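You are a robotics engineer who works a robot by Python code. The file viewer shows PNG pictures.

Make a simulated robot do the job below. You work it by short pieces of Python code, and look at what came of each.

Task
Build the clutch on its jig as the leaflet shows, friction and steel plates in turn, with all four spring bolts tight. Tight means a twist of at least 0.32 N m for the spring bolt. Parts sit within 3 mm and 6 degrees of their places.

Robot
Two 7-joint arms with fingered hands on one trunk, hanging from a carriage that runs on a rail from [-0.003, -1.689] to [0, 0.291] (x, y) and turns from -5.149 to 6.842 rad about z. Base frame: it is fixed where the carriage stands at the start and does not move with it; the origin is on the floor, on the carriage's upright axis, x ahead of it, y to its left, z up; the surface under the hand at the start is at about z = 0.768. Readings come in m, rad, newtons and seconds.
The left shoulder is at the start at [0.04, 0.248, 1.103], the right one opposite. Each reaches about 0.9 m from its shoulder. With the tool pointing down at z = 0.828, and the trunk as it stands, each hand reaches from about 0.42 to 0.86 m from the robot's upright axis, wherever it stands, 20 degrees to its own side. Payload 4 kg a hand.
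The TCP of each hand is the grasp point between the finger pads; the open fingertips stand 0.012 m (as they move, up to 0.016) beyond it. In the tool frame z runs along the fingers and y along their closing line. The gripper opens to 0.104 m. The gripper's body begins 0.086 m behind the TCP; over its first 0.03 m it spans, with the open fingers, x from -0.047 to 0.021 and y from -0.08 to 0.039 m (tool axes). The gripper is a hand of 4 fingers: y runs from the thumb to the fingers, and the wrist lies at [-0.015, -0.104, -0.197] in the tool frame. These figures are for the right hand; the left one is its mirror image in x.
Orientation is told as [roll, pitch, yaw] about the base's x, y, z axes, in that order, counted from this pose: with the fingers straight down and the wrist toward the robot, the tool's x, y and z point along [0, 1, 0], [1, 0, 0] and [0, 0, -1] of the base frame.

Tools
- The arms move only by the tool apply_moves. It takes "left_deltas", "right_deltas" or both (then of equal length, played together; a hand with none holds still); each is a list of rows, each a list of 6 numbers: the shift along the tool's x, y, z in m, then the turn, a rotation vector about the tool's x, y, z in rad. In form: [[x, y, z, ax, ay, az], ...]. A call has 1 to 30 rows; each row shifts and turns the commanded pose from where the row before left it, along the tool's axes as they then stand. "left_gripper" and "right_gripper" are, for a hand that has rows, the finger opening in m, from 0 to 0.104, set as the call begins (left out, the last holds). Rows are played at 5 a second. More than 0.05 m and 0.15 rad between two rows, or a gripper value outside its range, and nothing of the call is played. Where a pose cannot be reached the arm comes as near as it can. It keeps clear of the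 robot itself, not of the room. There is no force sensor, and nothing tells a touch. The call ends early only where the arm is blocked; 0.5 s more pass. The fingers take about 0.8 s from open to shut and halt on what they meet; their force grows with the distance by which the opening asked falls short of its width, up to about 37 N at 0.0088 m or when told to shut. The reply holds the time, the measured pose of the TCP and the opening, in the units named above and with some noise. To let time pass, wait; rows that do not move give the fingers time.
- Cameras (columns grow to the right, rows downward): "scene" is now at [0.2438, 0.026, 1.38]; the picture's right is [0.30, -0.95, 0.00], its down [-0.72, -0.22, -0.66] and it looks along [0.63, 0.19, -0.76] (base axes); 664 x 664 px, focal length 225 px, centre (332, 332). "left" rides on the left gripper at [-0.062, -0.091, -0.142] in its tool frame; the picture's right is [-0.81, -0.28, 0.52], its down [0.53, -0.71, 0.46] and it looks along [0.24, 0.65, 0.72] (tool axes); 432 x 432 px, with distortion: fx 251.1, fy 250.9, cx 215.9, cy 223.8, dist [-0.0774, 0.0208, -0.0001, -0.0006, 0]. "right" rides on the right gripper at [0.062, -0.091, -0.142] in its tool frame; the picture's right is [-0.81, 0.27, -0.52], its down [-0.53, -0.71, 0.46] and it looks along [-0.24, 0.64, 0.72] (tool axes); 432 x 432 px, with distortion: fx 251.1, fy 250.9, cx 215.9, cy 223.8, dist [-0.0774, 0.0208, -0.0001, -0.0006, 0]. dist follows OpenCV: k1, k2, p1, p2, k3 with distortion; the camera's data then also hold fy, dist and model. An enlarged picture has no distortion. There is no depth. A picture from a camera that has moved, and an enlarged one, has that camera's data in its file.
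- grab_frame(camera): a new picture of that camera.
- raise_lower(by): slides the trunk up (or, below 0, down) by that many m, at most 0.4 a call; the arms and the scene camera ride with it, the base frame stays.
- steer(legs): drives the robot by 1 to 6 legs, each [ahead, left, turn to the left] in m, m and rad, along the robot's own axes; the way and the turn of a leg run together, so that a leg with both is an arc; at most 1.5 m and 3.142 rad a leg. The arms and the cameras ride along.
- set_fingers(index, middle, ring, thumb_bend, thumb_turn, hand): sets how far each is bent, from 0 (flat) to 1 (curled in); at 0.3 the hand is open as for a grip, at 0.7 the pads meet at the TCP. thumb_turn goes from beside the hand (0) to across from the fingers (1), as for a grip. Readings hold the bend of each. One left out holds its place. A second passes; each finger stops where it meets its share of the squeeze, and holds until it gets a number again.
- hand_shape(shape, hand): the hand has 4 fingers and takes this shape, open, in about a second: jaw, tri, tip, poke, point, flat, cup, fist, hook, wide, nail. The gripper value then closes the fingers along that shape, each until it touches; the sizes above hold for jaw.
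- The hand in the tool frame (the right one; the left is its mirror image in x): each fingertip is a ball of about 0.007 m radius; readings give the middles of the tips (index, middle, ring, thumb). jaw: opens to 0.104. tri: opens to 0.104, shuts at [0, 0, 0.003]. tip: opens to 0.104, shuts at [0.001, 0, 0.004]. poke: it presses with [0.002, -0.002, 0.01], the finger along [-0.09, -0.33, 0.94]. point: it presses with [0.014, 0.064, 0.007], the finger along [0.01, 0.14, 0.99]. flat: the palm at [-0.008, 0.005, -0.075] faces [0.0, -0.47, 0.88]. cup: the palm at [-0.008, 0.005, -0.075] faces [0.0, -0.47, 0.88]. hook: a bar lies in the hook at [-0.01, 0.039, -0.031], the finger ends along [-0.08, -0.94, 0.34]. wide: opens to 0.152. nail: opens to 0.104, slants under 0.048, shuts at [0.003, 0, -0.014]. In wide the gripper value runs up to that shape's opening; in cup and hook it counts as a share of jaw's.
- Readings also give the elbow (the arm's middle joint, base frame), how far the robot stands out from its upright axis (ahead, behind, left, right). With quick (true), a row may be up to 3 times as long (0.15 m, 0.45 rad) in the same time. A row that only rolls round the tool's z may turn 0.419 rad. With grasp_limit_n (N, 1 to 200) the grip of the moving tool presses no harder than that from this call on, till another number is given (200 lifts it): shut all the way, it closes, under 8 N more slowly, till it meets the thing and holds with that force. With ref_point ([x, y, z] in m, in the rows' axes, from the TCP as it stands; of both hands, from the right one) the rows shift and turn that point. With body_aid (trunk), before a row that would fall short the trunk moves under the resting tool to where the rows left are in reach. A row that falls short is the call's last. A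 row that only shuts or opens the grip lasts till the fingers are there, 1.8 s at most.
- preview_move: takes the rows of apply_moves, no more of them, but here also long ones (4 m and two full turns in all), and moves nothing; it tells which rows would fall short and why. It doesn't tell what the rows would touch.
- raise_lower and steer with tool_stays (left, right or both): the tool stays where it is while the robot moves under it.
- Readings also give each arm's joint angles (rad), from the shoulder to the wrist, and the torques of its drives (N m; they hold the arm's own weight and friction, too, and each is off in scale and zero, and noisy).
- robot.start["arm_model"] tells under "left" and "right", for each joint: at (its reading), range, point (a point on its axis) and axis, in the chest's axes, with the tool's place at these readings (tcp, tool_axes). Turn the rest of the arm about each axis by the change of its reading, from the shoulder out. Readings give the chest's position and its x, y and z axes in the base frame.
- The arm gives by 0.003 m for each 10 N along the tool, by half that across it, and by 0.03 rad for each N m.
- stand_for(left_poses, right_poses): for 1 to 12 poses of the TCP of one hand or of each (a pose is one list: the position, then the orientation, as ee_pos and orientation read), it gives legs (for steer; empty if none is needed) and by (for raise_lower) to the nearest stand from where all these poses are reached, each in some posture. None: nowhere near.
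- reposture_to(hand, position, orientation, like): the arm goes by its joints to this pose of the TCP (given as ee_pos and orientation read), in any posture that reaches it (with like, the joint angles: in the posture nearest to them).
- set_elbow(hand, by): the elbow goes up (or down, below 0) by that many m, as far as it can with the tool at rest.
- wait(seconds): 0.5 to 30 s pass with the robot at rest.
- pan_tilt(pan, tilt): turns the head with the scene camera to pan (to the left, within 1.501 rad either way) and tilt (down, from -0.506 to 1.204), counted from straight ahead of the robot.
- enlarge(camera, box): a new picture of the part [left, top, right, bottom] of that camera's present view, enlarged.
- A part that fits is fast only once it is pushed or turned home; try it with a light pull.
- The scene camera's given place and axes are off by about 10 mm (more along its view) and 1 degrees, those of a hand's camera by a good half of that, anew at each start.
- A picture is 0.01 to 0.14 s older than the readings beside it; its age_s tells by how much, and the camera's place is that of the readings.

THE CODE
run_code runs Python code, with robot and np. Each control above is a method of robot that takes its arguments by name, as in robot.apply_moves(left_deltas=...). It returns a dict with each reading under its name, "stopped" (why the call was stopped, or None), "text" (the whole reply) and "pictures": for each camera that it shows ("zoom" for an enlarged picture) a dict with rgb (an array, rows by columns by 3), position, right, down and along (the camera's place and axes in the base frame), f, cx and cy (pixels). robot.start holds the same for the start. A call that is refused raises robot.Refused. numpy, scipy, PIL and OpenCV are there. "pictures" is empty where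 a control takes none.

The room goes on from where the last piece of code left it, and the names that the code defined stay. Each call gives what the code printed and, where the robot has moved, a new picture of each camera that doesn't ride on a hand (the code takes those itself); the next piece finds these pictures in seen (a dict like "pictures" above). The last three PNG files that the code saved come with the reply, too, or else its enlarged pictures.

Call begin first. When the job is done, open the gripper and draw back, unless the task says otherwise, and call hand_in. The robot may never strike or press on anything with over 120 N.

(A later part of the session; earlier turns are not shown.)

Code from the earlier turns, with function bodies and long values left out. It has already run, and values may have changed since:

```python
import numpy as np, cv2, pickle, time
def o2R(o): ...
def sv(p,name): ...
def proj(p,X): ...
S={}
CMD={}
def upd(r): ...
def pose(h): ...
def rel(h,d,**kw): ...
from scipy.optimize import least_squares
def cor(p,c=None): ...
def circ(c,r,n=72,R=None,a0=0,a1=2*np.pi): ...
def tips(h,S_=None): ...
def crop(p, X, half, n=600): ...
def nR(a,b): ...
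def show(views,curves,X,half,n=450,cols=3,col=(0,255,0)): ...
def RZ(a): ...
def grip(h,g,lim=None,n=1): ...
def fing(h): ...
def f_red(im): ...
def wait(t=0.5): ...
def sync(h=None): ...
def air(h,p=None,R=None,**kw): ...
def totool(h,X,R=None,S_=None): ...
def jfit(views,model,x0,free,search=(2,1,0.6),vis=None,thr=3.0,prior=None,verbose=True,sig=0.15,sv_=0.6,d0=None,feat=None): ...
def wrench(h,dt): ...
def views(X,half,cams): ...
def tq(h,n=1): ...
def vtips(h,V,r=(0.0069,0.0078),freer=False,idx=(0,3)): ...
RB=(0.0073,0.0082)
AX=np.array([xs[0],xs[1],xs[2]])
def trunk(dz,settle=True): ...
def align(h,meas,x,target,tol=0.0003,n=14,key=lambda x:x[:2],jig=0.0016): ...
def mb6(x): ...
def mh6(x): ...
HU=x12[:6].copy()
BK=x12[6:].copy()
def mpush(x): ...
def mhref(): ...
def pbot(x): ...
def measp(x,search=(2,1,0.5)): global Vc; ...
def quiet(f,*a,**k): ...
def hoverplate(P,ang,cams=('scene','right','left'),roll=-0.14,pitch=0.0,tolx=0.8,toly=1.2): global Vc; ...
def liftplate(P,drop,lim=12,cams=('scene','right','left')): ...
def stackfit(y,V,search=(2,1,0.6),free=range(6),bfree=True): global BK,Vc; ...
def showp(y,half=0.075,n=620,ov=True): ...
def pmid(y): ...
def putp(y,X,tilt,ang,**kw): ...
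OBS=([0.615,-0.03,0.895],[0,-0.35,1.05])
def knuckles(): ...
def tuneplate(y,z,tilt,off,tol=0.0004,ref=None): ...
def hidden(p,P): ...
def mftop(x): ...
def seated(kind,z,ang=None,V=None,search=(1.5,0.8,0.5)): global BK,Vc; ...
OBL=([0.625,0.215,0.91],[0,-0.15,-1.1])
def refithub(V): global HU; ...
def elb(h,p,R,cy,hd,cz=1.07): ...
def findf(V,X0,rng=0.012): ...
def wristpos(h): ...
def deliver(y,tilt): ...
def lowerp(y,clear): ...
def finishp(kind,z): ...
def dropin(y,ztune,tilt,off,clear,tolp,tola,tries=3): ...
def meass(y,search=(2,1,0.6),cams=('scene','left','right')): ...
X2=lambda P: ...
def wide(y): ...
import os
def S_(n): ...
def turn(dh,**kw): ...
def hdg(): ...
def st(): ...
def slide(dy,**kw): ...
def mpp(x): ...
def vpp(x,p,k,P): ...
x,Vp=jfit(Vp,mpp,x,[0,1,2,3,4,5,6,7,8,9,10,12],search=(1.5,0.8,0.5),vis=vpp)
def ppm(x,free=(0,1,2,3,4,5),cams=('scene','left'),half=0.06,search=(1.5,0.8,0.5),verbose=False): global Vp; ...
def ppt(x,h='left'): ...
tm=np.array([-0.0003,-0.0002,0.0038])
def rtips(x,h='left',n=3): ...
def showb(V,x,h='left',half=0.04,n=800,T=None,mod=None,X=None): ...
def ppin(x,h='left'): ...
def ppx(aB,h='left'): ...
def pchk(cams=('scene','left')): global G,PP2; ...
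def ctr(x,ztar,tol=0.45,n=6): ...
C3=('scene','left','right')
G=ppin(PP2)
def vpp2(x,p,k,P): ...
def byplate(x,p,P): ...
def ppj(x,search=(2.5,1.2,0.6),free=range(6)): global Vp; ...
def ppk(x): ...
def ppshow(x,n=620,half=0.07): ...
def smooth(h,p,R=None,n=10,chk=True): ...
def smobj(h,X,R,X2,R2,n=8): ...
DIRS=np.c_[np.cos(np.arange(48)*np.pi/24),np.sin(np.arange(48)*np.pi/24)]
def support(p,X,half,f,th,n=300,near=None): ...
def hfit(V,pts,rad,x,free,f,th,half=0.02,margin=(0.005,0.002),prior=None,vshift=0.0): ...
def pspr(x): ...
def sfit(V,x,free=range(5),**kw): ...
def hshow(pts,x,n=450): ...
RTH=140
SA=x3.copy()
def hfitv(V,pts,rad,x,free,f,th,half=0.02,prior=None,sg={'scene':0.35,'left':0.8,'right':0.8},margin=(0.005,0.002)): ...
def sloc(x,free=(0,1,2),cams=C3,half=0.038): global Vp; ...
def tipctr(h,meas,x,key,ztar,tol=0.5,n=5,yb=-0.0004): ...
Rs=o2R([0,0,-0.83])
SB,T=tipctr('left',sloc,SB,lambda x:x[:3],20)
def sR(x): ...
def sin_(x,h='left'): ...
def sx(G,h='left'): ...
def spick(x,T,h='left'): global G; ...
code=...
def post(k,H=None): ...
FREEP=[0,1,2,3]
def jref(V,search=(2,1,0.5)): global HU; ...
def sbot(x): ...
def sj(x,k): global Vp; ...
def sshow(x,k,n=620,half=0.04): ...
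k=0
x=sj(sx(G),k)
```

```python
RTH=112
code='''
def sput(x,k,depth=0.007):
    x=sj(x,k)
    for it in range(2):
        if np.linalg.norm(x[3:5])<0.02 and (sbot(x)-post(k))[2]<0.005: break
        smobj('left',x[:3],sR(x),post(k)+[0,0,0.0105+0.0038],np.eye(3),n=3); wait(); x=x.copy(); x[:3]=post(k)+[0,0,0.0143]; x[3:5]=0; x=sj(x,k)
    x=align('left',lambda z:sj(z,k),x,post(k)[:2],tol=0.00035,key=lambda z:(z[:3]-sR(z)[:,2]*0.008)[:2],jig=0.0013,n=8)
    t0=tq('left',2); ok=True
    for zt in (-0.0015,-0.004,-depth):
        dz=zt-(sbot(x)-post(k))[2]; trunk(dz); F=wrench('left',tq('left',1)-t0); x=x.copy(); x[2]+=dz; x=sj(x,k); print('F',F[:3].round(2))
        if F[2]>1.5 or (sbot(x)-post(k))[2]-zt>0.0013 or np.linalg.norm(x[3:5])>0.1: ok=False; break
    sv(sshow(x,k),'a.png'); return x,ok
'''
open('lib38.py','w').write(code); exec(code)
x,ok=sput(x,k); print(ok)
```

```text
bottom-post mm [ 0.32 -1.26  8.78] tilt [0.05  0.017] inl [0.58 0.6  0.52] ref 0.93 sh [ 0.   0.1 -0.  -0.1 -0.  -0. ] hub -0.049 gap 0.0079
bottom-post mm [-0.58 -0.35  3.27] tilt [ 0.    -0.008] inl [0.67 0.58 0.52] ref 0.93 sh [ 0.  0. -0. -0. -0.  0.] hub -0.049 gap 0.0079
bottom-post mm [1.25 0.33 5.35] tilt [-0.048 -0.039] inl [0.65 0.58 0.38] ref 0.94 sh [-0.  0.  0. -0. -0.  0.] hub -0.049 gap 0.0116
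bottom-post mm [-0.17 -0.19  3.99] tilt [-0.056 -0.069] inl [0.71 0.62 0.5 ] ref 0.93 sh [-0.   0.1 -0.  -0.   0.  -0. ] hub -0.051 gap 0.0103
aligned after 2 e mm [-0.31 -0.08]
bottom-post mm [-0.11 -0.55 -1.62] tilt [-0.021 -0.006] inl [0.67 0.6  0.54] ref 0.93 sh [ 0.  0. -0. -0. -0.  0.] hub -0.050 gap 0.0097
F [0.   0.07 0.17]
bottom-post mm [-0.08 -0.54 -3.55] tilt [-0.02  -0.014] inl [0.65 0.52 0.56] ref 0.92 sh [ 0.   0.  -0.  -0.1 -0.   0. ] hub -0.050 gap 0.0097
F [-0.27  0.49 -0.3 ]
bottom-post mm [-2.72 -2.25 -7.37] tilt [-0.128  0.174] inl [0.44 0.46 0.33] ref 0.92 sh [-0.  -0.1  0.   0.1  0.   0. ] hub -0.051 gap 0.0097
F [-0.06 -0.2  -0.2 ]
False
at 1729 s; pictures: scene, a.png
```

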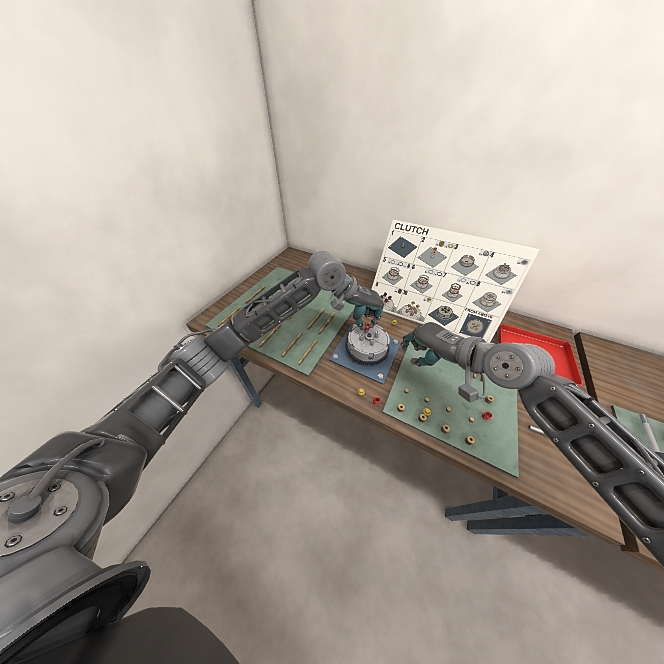

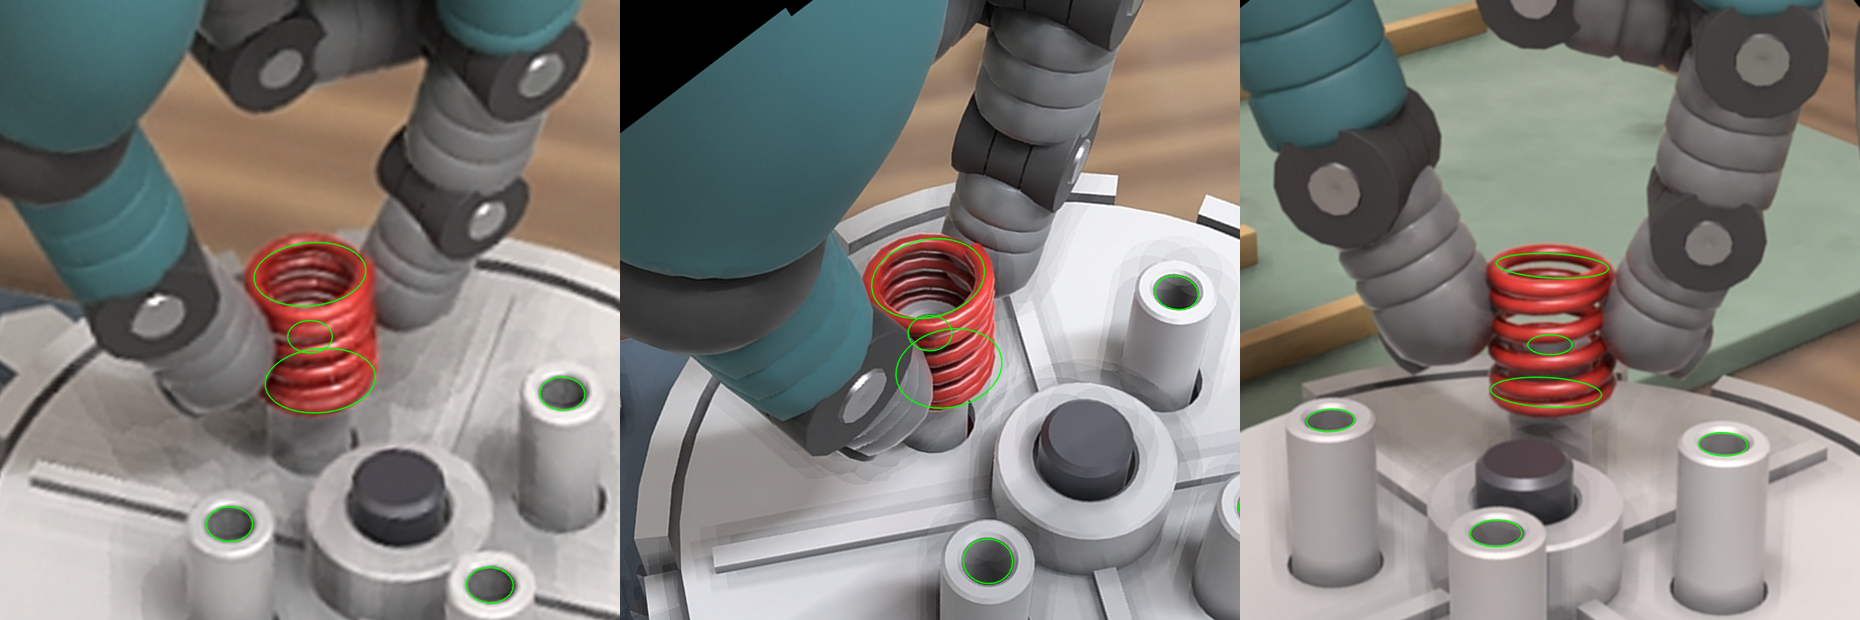

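```python
def srel(k,more=0.007):
    t0=tq('left',2); trunk(-more); print('F',wrench('left',tq('left',1)-t0)[:3].round(2))
    grip('left',0.024,200); wait(); trunk(0.035); sync(); wait()
    x=np.r_[post(k)[:2],0.836,0,0,0.0072,0.0168]; x=sj(x,k); sv(sshow(x,k),'a.png'); return x
x=srel(k)
```

```text
F [-0.1  -0.64 -0.33]
bottom-post mm [  0.67   0.15 -20.82] tilt [ 0.026 -0.066] inl [0.58 0.73 0.33] ref 0.99 sh [-0.1 -0.   0.   0.   0.   0. ] hub -0.049 gap 0.0243
at 1736 s; pictures: scene, a.png
```

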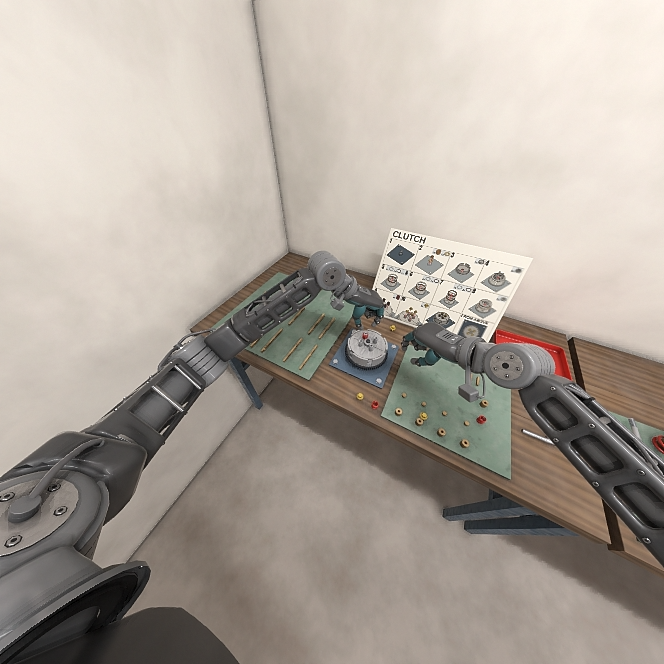

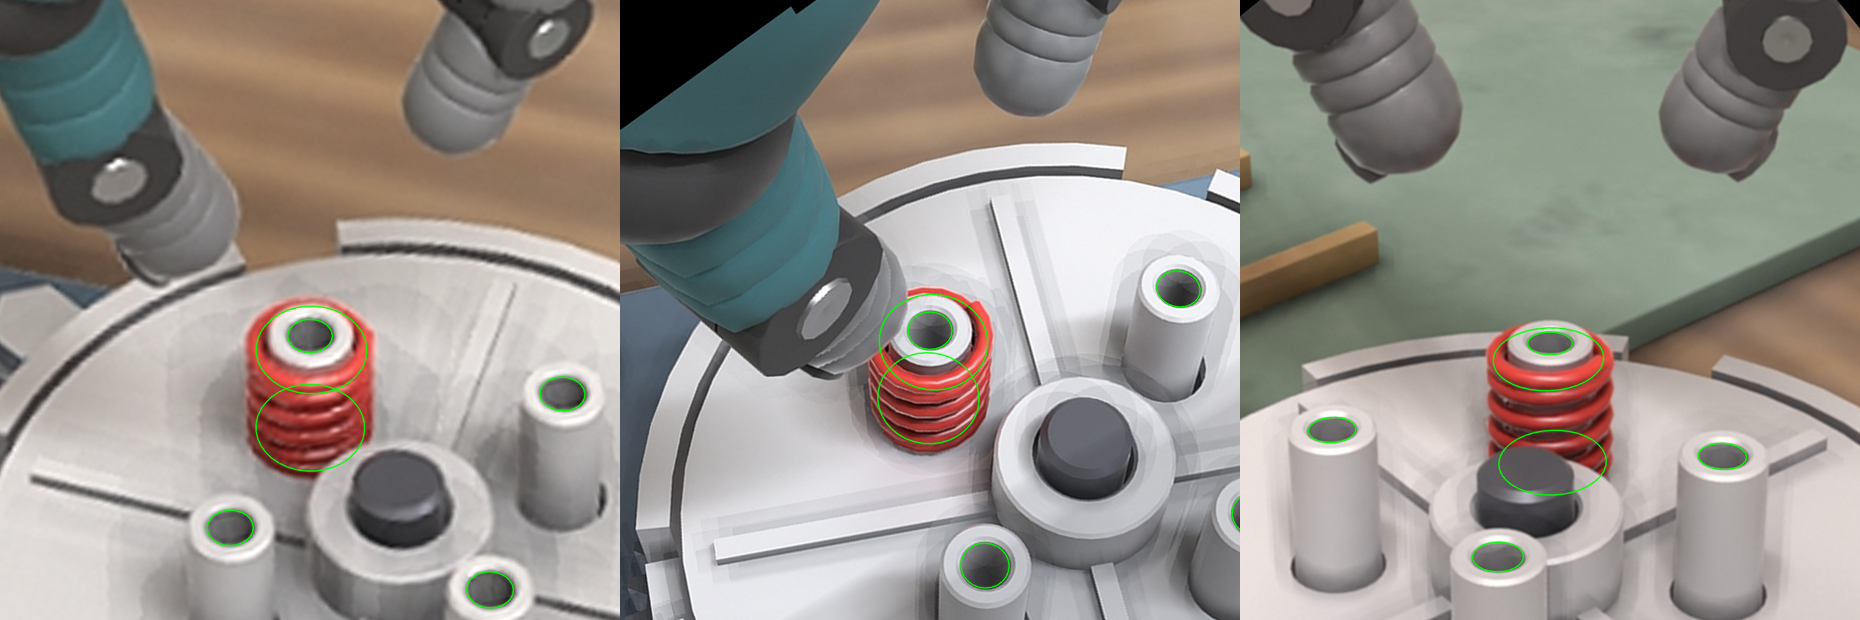

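```python
code='''
SEAT=[0]
def support(p,X,half,f,th,n=300,near=None):
    q=crop(p,X,half,n); g=cv2.GaussianBlur(f(q['rgb']),(0,0),0.7); m=(g>th).astype(np.uint8)
    def hull(P,d):
        mk=np.zeros_like(m); uv=np.clip(proj(q,P),-3000,3000); cv2.fillConvexPoly(mk,cv2.convexHull(uv.astype(np.int32)),1); k=int(d*n/2/half)*2+1
        return cv2.dilate(mk,cv2.getStructuringElement(cv2.MORPH_ELLIPSE,(k,k)))
    if near is not None: m&=hull(*near)
    for P,d in EXCL(f): m&=1-hull(P,d)
    m=cv2.morphologyEx(m,cv2.MORPH_OPEN,np.ones((3,3),np.uint8))
    ii,jj=np.nonzero(m)
    if len(ii)<300: return None
    return q,(np.c_[jj,ii]@DIRS.T).max(0)+0.4,n/2/half/1000,m
def EXCL(f):
    if f is f_red: return [(pspr(np.r_[post(k)[:2],0.8353,0,0,0.0072,0.0185]),0.0024) for k in SEAT]
    return []
def sj(x,k):
    global Vp
    V=views([AX[0],AX[1],0.838],0.066,C3); Vp=jref(V); inl=jfit.inl; x0=x.copy()
    x,Vs=hfitv(Vp,pspr,0.00115,x,range(5),f_red,RTH,prior=lambda z:z[3:5]*12,sg={'scene':0.1,'left':0.1,'right':0.1})
    print('bottom-post mm',((sbot(x)-post(k))*1000).round(2),'tilt',x[3:5].round(3),'inl',hfit.inl.round(2),'ref %.2f'%inl,'hub %.3f'%HU[5],'gap',S[H_+'_finger_gap'])
    return x
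def sput(x,k,depth=0.007):
    h=H_
    for it in range(2):
        if np.linalg.norm(x[3:5])<0.03 and (sbot(x)-post(k))[2]<0.005: break
        smobj(h,x[:3],sR(x),post(k)+[0,0,0.0105+0.0035],np.eye(3),n=3); wait(); x=x.copy(); x[:3]=post(k)+[0,0,0.014]; x[3:5]=0; x=sj(x,k)
    x=align(h,lambda z:sj(z,k),x,post(k)[:2],tol=0.00035,key=lambda z:(z[:3]-sR(z)[:,2]*0.007)[:2],jig=0.0013,n=8)
    t0=tq(h,2); ok=True
    for zt in (-0.0015,-0.004,-depth):
        dz=zt-(sbot(x)-post(k))[2]; trunk(dz); F=wrench(h,tq(h,1)-t0); x=x.copy(); x[2]+=dz; x=sj(x,k); print('F',F[:3].round(2))
        if F[2]>1.5 or (sbot(x)-post(k))[2]-zt>0.0015 or np.linalg.norm(x[3:5])>0.12: ok=False; break
    sv(sshow(x,k),'a.png'); return x,ok
def srel(k,more=0.007):
    h=H_; t0=tq(h,2); trunk(-more); print('F',wrench(h,tq(h,1)-t0)[:3].round(2))
    grip(h,0.024,200); wait(); trunk(0.035); sync(); wait()
    x=np.r_[post(k)[:2],0.8353,0,0,0.0072,0.0168]; x=sj(x,k); sv(sshow(x,k),'b.png'); SEAT.append(k); return x
def around(pose_,a,c=None):
    c=np.r_[AX[:2],0] if c is None else np.array(c); p,o=pose_
    return c+RZ(a)@(np.array(p)-c),RZ(a)@(o if np.ndim(o)==2 else o2R(o))
'''
open('lib39.py','w').write(code); exec(code); H_='left'
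for p in Vp: v=np.array(AX)-p['position']; print(p['cam'],np.degrees(np.arctan2(v[1],v[0])).round(),np.degrees(np.arcsin(-v[2]/np.linalg.norm(v))).round(),np.linalg.norm(v).round(3))
smooth('left',[0.55,0.07,0.89],Rs,n=5); air('right',[0.54,-0.13,0.88],[0,-0.25,1.3],v=False)
turn(0.224,tool_stays='both'); upd(robot.pan_tilt(pan=0.3,tilt=0.9)); trunk(1.085-S['chest position'][2]); sync()
grip('left',0.026,200); air('left',SA[:3]+[0,0,0.07]-Rs@tm,Rs,v=False); air('left',SA[:3]+[0,0,0.024]-Rs@tm+[0,0.001,0],Rs,v=False)
RTH=130; SA,T=tipctr('left',sloc,SA,lambda x:x[:3],20); st()
sv(showb(Vp,SA,T=T,half=0.05,n=620,mod=lambda x:[pspr(x)[:37],pspr(x)[37:]]),'a.png')
```

```text
scene 13.0 51.0 0.705
left -26.0 64.0 0.226
right 50.0 37.0 0.329
chest [0.0005, -0.013, 1.093] hd -0.001 elbows [0.2761, 0.3895, 0.9267] [0.2467, -0.5083, 1.0506] so [0.605, 0.094, 0.482, 0.57]
obj [0.5193 0.0016 0.7698] tips off [0.34 0.05] read [-0.9 -1. ] h [24.3 25.5] inl [0.94 0.9  0.67]
obj [0.5192 0.0015 0.7696] tips off [ 0.35 -0.04] read [-0.5  1.7] h [20.2 21.6] inl [0.88 0.81 0.67]
chest [0.0005, -0.0126, 1.0843] hd -0.001 elbows [0.2622, 0.3606, 0.8794] [0.2486, -0.5079, 1.0438] so [0.585, 0.094, 0.449, 0.569]
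at 1747 s; pictures: scene, a.png
```

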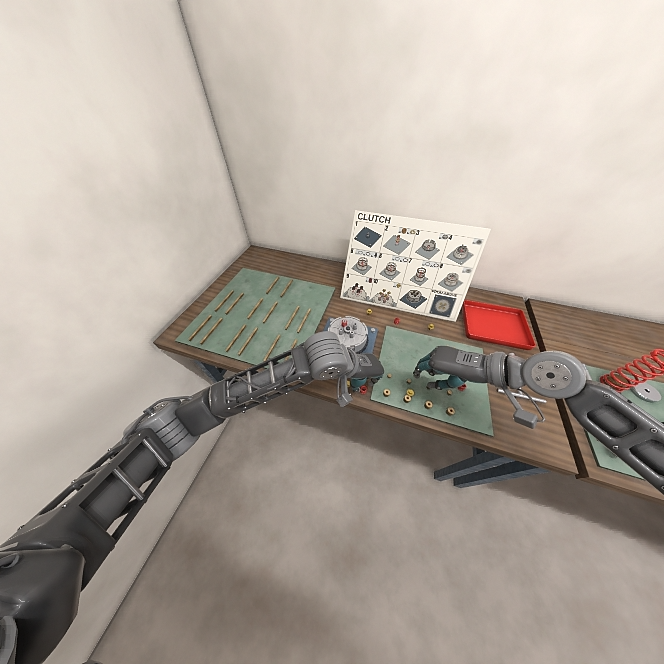

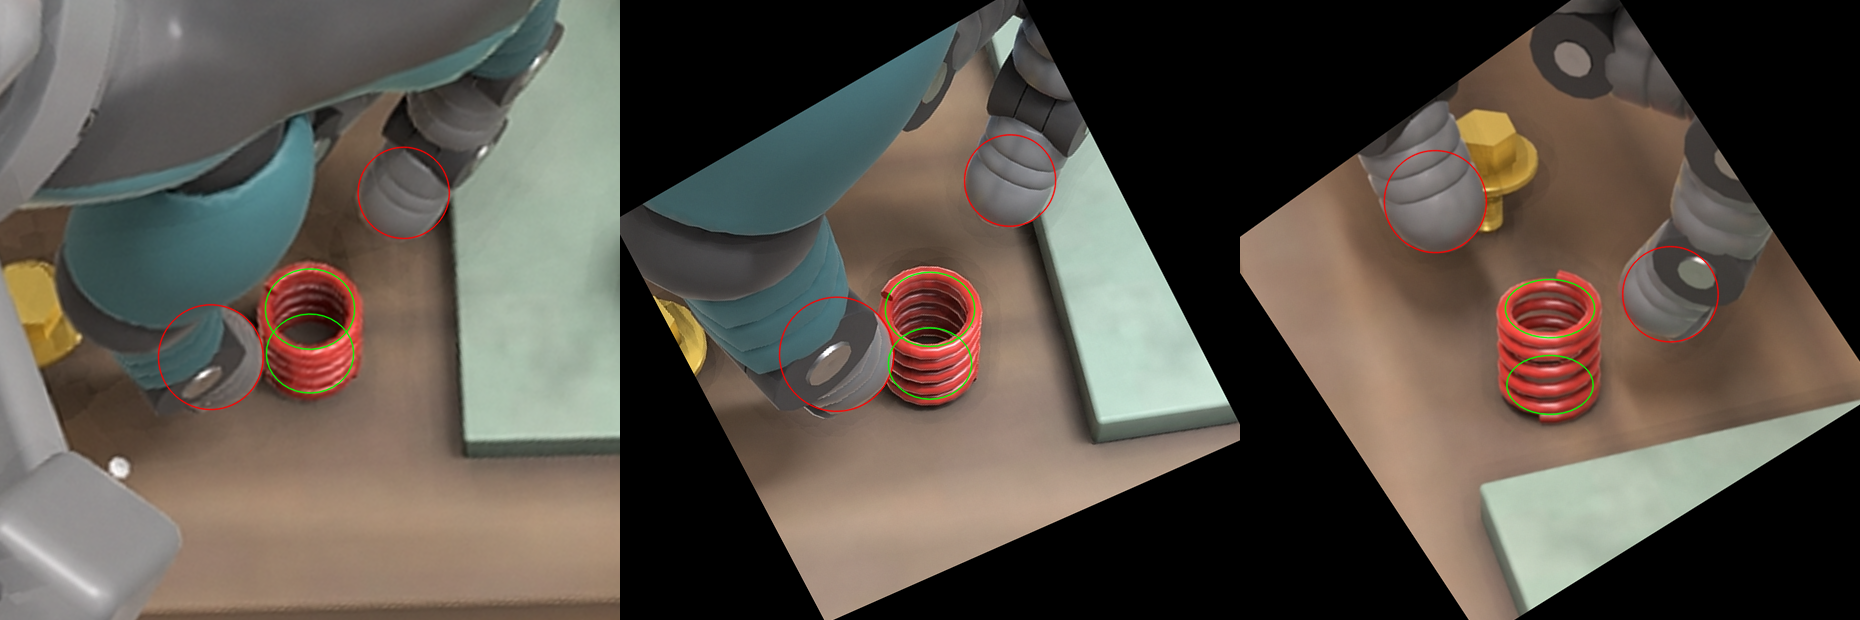

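```python
grip('left',0.022); wait(); T[:,2]-=0.001
x=spick(SA,T); os.replace('a.png','c.png')
smooth('left',[0.54,0.02,0.885],None,n=7); OBS2=around(OBS,0.4); air('right',*OBS2,v=False)
k=2; RTH=112; x=sx(G); smobj('left',x[:3],sR(x),post(k)+[0,0,0.0105+0.008],np.eye(3),n=9); wait()
x=sj(sx(G),k); sv(sshow(x,k),'a.png'); sv(hshow(pspr,x),'b.png')
```

```text
left tip gap 0.0112 bend [0.65, 0.98, 1.0, 0.65, 1.0] tips mm [[-0.3, 12.2, 4.2], [7.7, -4.0, -55.2], [24.7, -6.0, -61.6], [-0.6, -15.1, 2.9]]
[ 0.5176  0.0017  0.7704  0.0024 -0.0134  0.0072  0.0168] [0.44 0.62 0.58]
[ 0.5188  0.0024  0.7818 -0.0201 -0.0084  0.0072  0.0168] [0.56 0.65 0.5 ] in tool [ 2.  -1.1  7.3]
left tip gap 0.0112 bend [0.65, 0.98, 1.0, 0.65, 1.0] tips mm [[-0.3, 12.2, 4.2], [7.7, -4.0, -55.2], [24.7, -6.0, -61.6], [-0.6, -15.1, 2.9]]
bottom-post mm [-0.03 -1.82  8.27] tilt [ 0.012 -0.018] inl [0.71 0.6  0.52] ref 0.89 hub -0.046 gap 0.0118
at 1759 s; pictures: scene, c.png, a.png, b.png
```

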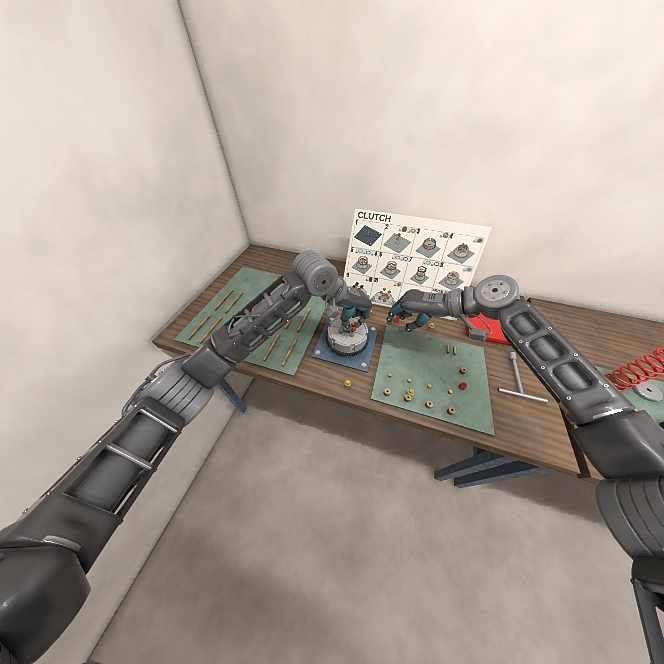

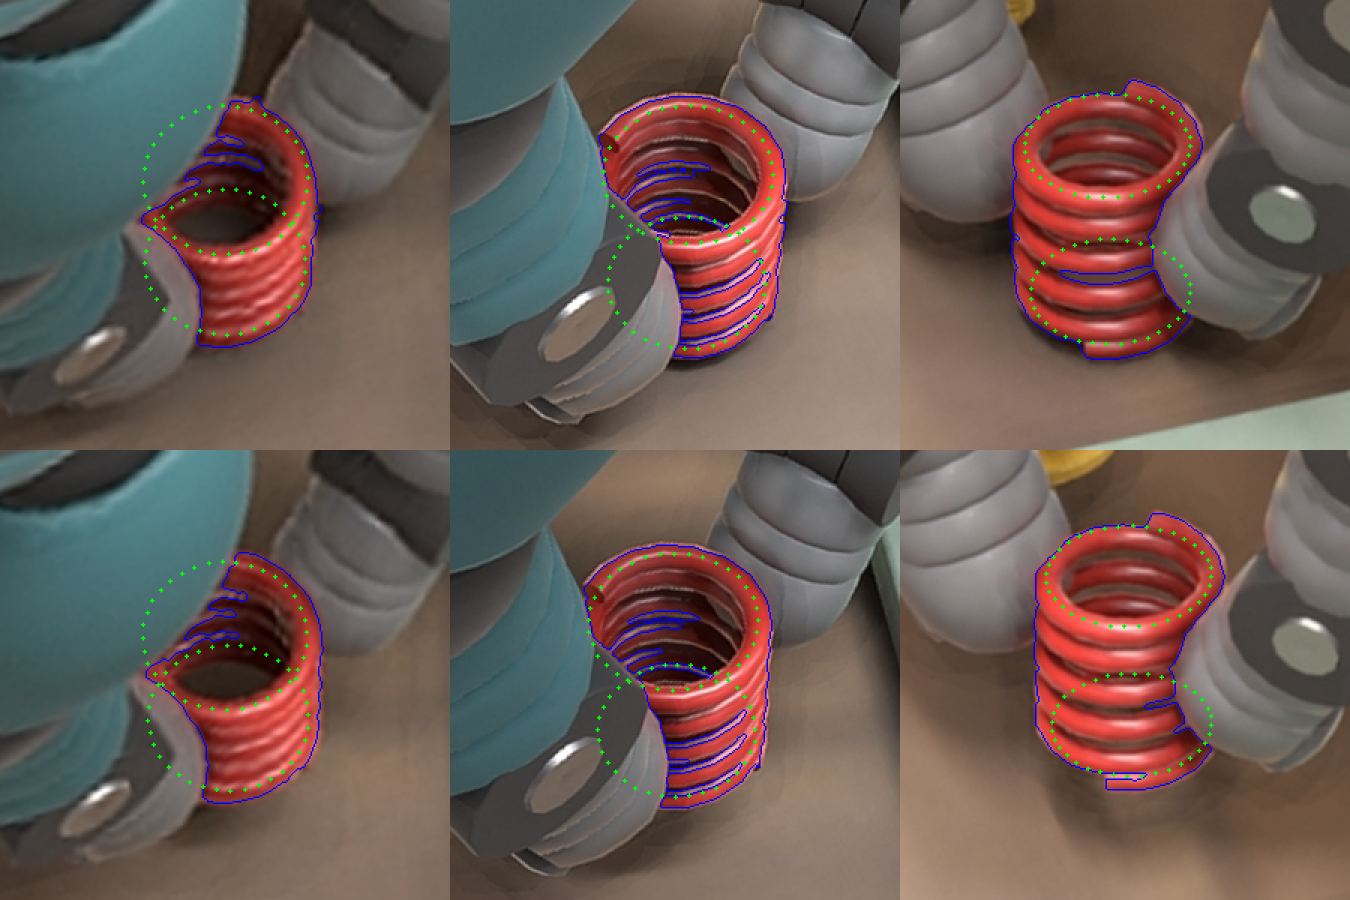

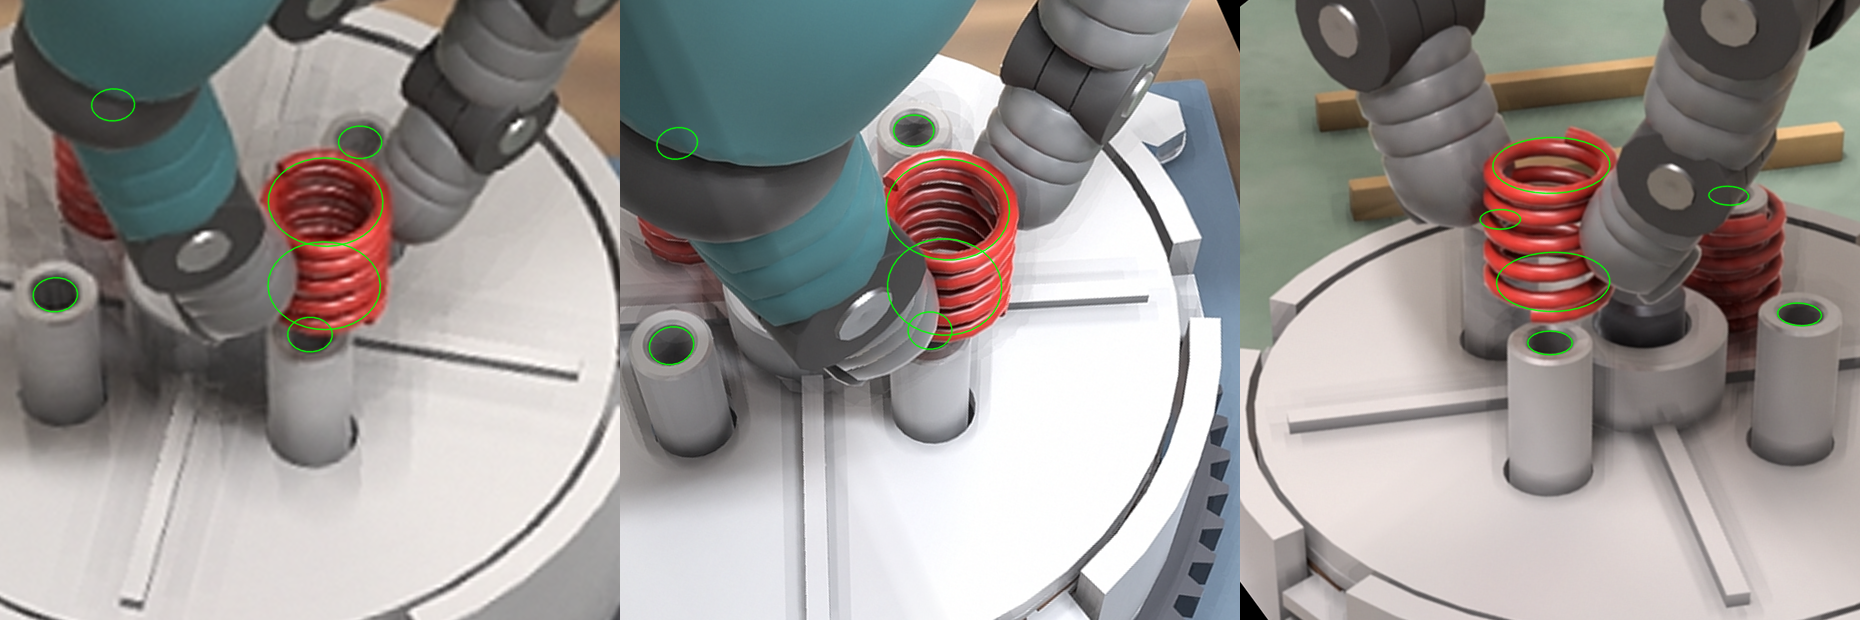

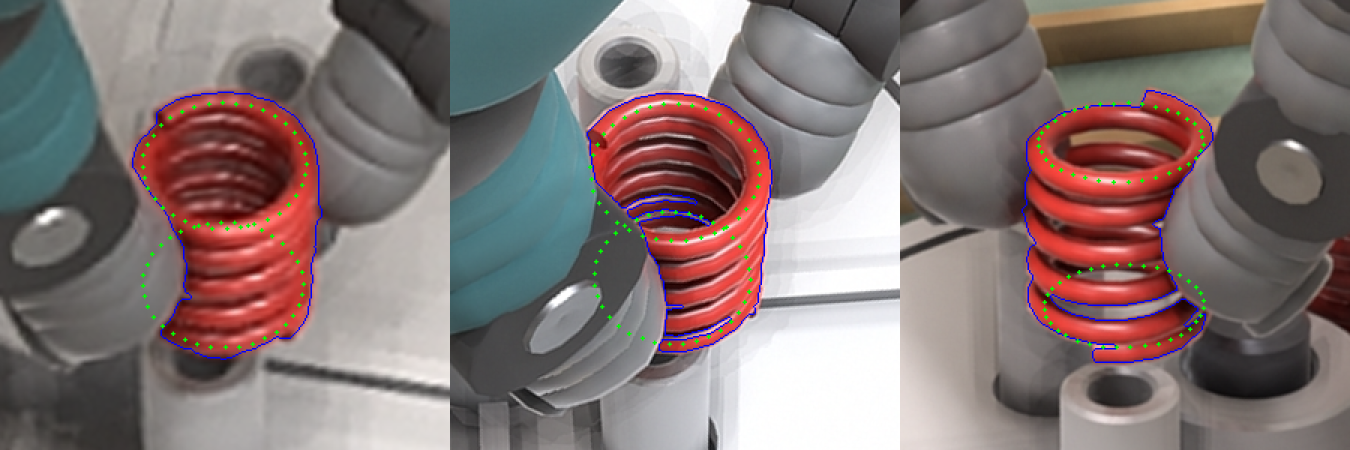

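```python
x,ok=sput(x,k); print(ok)
if ok: x=srel(k)
```

```text
bottom-post mm [-0.04 -0.51  3.93] tilt [-0.012 -0.003] inl [0.77 0.67 0.46] ref 0.87 hub -0.044 gap 0.0123
bottom-post mm [-0.06 -0.35  5.  ] tilt [-0.004  0.   ] inl [0.77 0.67 0.44] ref 0.87 hub -0.041 gap 0.0123
bottom-post mm [-0.07 -0.48  3.85] tilt [-0.01   0.002] inl [0.77 0.6  0.44] ref 0.88 hub -0.043 gap 0.0123
bottom-post mm [0.22 1.29 5.01] tilt [ 0.002 -0.004] inl [0.81 0.75 0.48] ref 0.87 hub -0.044 gap 0.0129
bottom-post mm [ 0.14 -0.19  3.38] tilt [-0.024  0.   ] inl [0.73 0.67 0.46] ref 0.83 hub -0.039 gap 0.011
aligned after 4 e mm [ 0.22 -0.19]
bottom-post mm [ 0.51 -0.4  -1.73] tilt [-0.011 -0.018] inl [0.67 0.73 0.44] ref 0.89 hub -0.047 gap 0.011
F [0.26 0.35 0.3 ]
bottom-post mm [ 0.32 -0.48 -3.8 ] tilt [-0.015 -0.007] inl [0.62 0.62 0.52] ref 0.89 hub -0.048 gap 0.011
F [0.43 0.18 0.19]
bottom-post mm [ 0.53 -0.57 -6.83] tilt [-0.015 -0.011] inl [0.71 0.67 0.5 ] ref 0.88 hub -0.051 gap 0.011
F [0.13 0.1  0.73]
True
F [0.2  0.21 0.2 ]
bottom-post mm [  0.48  -0.14 -20.52] tilt [-0.007 -0.026] inl [0.75 0.9  0.52] ref 0.94 hub -0.047 gap 0.0218
at 1778 s; pictures: scene, a.png, b.png
```

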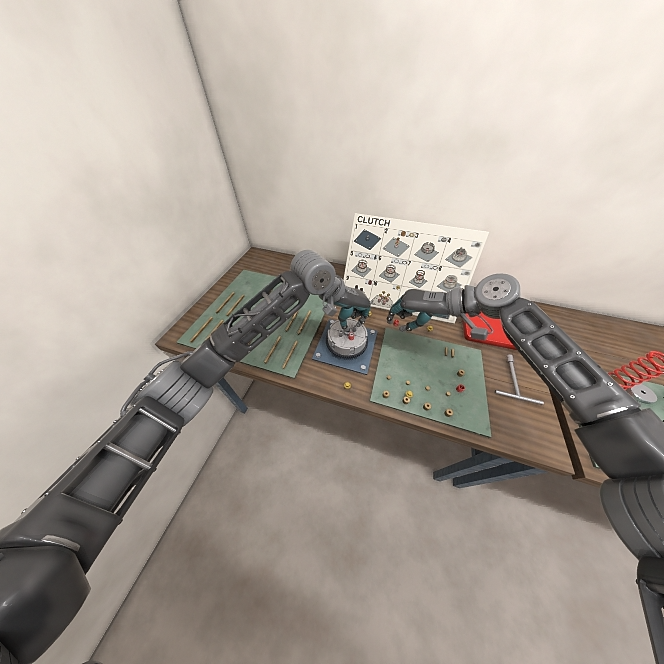

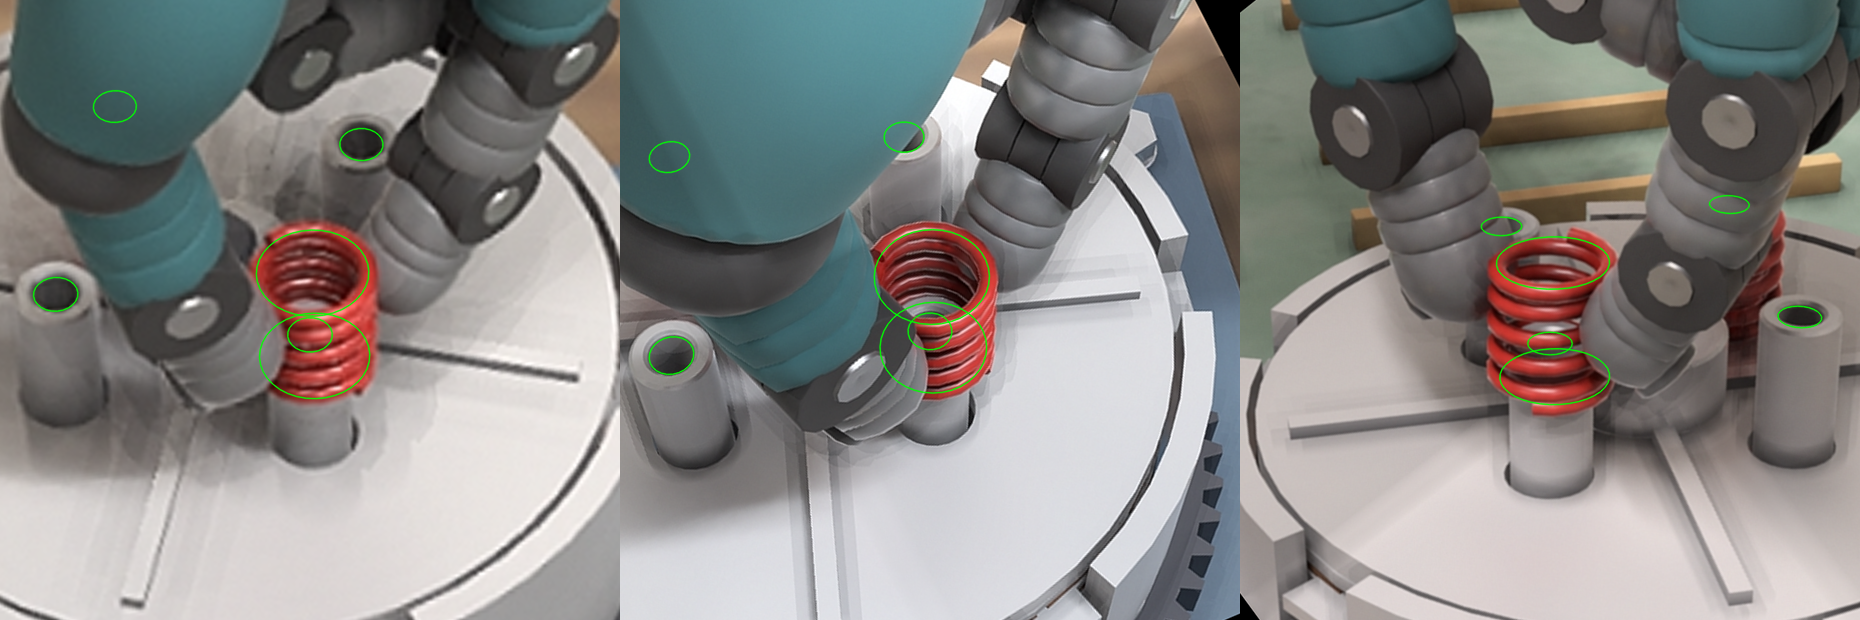

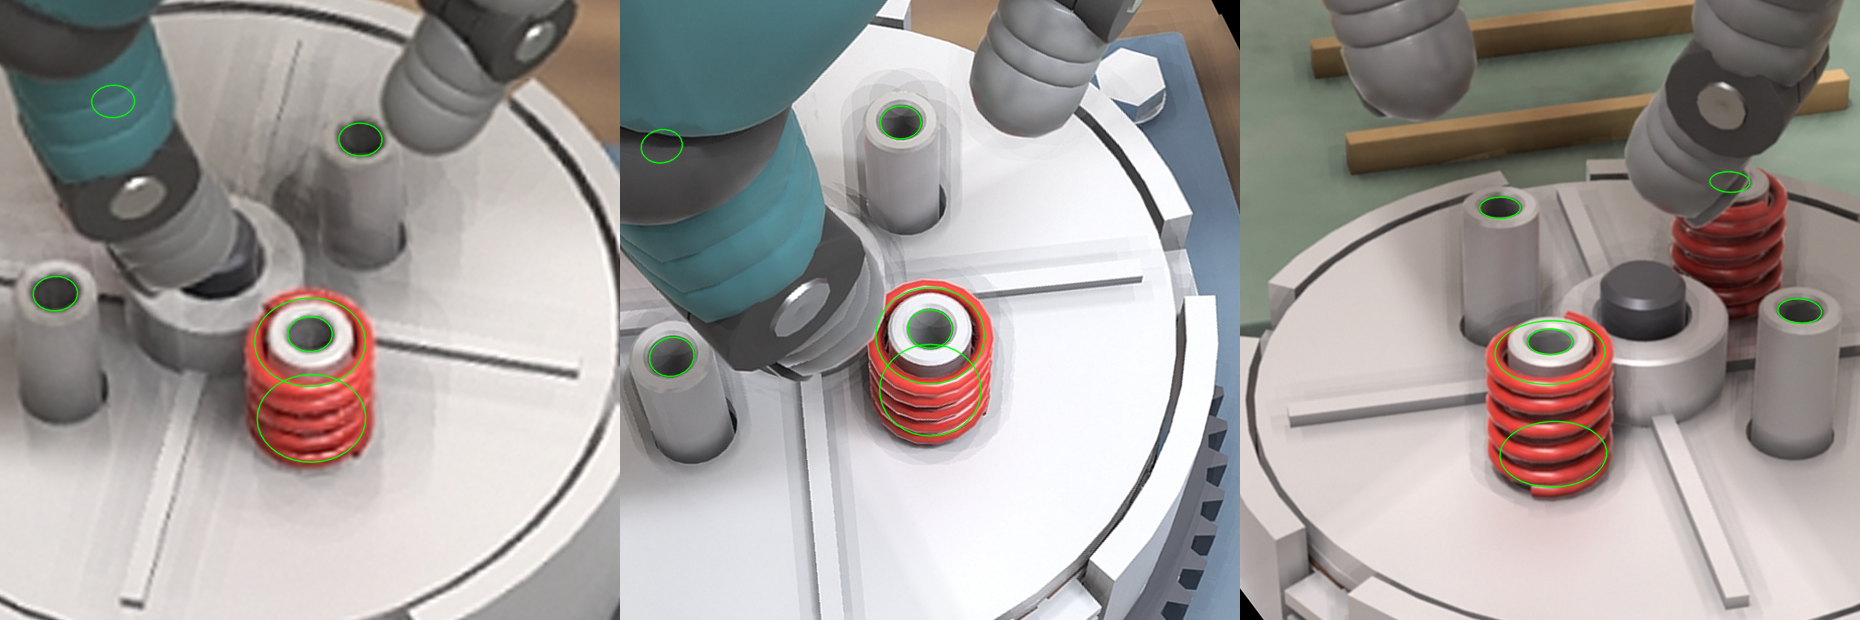

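```python
H_='right'; grip('right',0.026,200); wait(); fing('right'); tmr=np.array(S['right_fingertips'])[[0,3]].mean(0); tmr[1]=-0.0002; print(tmr)
Rr=o2R([0,0,0.73]); SD=np.array([0.6085,-0.2581,0.778,0,0,0.0072,0.0168])
rel('left',[0,0,0.02],v=False)
air('right',SD[:3]+[0,0,0.10],Rr,v=False); air('left',[0.60,-0.09,0.895],[0,-0.25,-1.15],v=False); air('right',SD[:3]+[0,0,0.03]-Rr@tmr,Rr,v=False)
RTH=125; SD=sloc(SD); SD,T=tipctr('right',sloc,SD,lambda x:x[:3],20); st()
sv(showb(Vp,SD,h='right',T=T,half=0.05,n=620,mod=lambda x:[pspr(x)[:37],pspr(x)[37:]]),'a.png')
```

```text
right tip gap 0.025 bend [0.59, 0.93, 0.95, 0.61, 1.0] tips mm [[0.1, 20.3, 4.6], [-8.1, -3.8, -48.2], [-25.3, -6.5, -54.9], [-0.6, -21.0, 2.9]]
[-0.0002 -0.0002  0.0037]
obj [ 0.6081 -0.2576  0.7761] tips off [ 0.82 -2.18] read [ 0.7 -1.2] h [30.3 31.4] inl [0.44 0.65 0.96]
obj [ 0.6079 -0.2574  0.7762] tips off [0.32 0.17] read [-0.5  1. ] h [20.  21.3] inl [0.46 0.62 0.81]
chest [0.0002, -0.0126, 1.0974] hd -0.001 elbows [0.3154, 0.2788, 0.9274] [0.242, -0.5137, 1.0703] so [0.664, 0.094, 0.37, 0.572]
at 1786 s; pictures: scene, a.png
```

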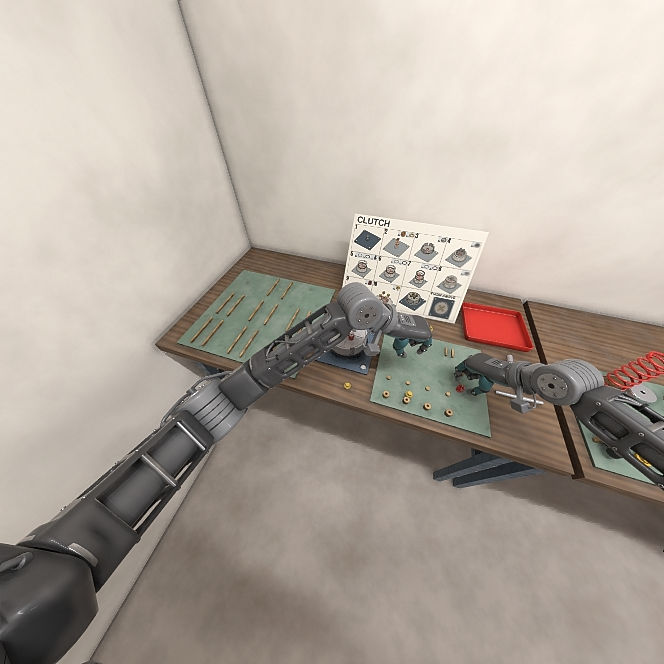

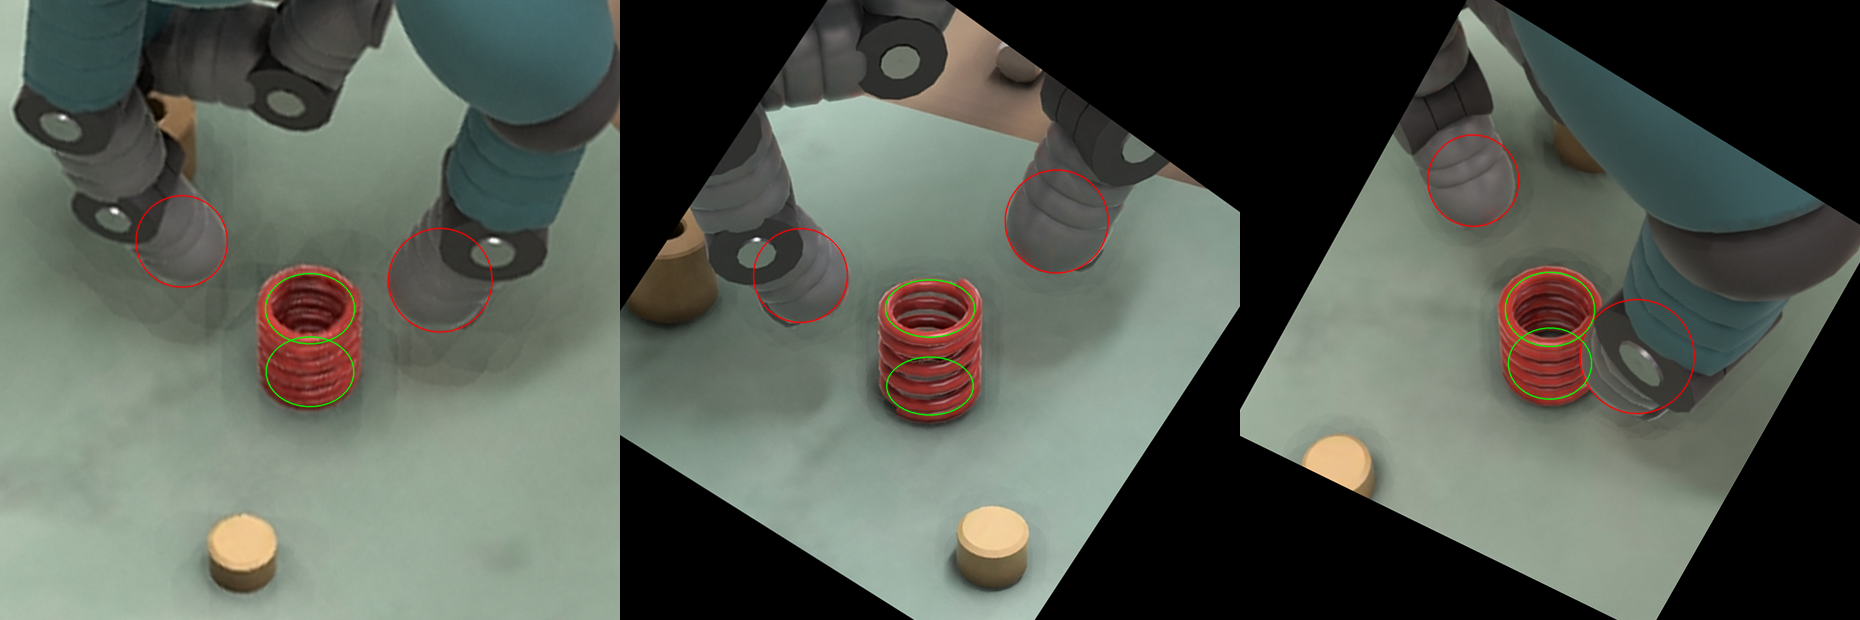

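```python
x=spick(SD,T,'right'); os.replace('a.png','c.png')
smooth('right',[0.61,-0.25,0.885],None,n=7); air('left',[0.60,0.05,0.93],[0,-0.2,-1.1],v=False); air('left',*around(OBL,0.0),v=False)
k=1; RTH=112; x=sx(G,'right'); smobj('right',x[:3],sR(x),post(k)+[0,0,0.0105+0.011],np.eye(3),n=14); wait()
x=sj(sx(G,'right'),k); sv(sshow(x,k),'a.png'); sv(hshow(pspr,x),'b.png'); st()
```

```text
right tip gap 0.0097 bend [0.64, 0.97, 0.99, 0.66, 1.0] tips mm [[0.5, 12.8, 5.5], [-8.4, -2.2, -53.7], [-26.0, -6.2, -60.9], [0.1, -13.7, 3.0]]
[ 0.6084 -0.2579  0.7778 -0.0335 -0.0532  0.0072  0.0168] [0.67 0.62 0.67]
[ 0.608  -0.2571  0.7894 -0.037  -0.0468  0.0072  0.0168] [0.65 0.65 0.67] in tool [-0.5 -1.5  7.6]
right tip gap 0.01 bend [0.64, 0.97, 0.99, 0.66, 1.0] tips mm [[0.5, 12.8, 5.5], [-8.4, -2.2, -53.7], [-26.0, -6.2, -60.9], [1.1, -14.9, 2.5]]
bottom-post mm [ 3.19 -0.17 10.23] tilt [ 0.036 -0.015] inl [0.33 0.56 0.44] ref 0.93 hub -0.047 gap 0.0075
chest [-0.0, -0.0126, 1.0885] hd -0.001 elbows [0.2683, 0.4244, 0.9515] [0.3657, -0.2468, 1.0904] so [0.71, 0.094, 0.517, 0.313]
at 1799 s; pictures: scene, c.png, a.png, b.png
```

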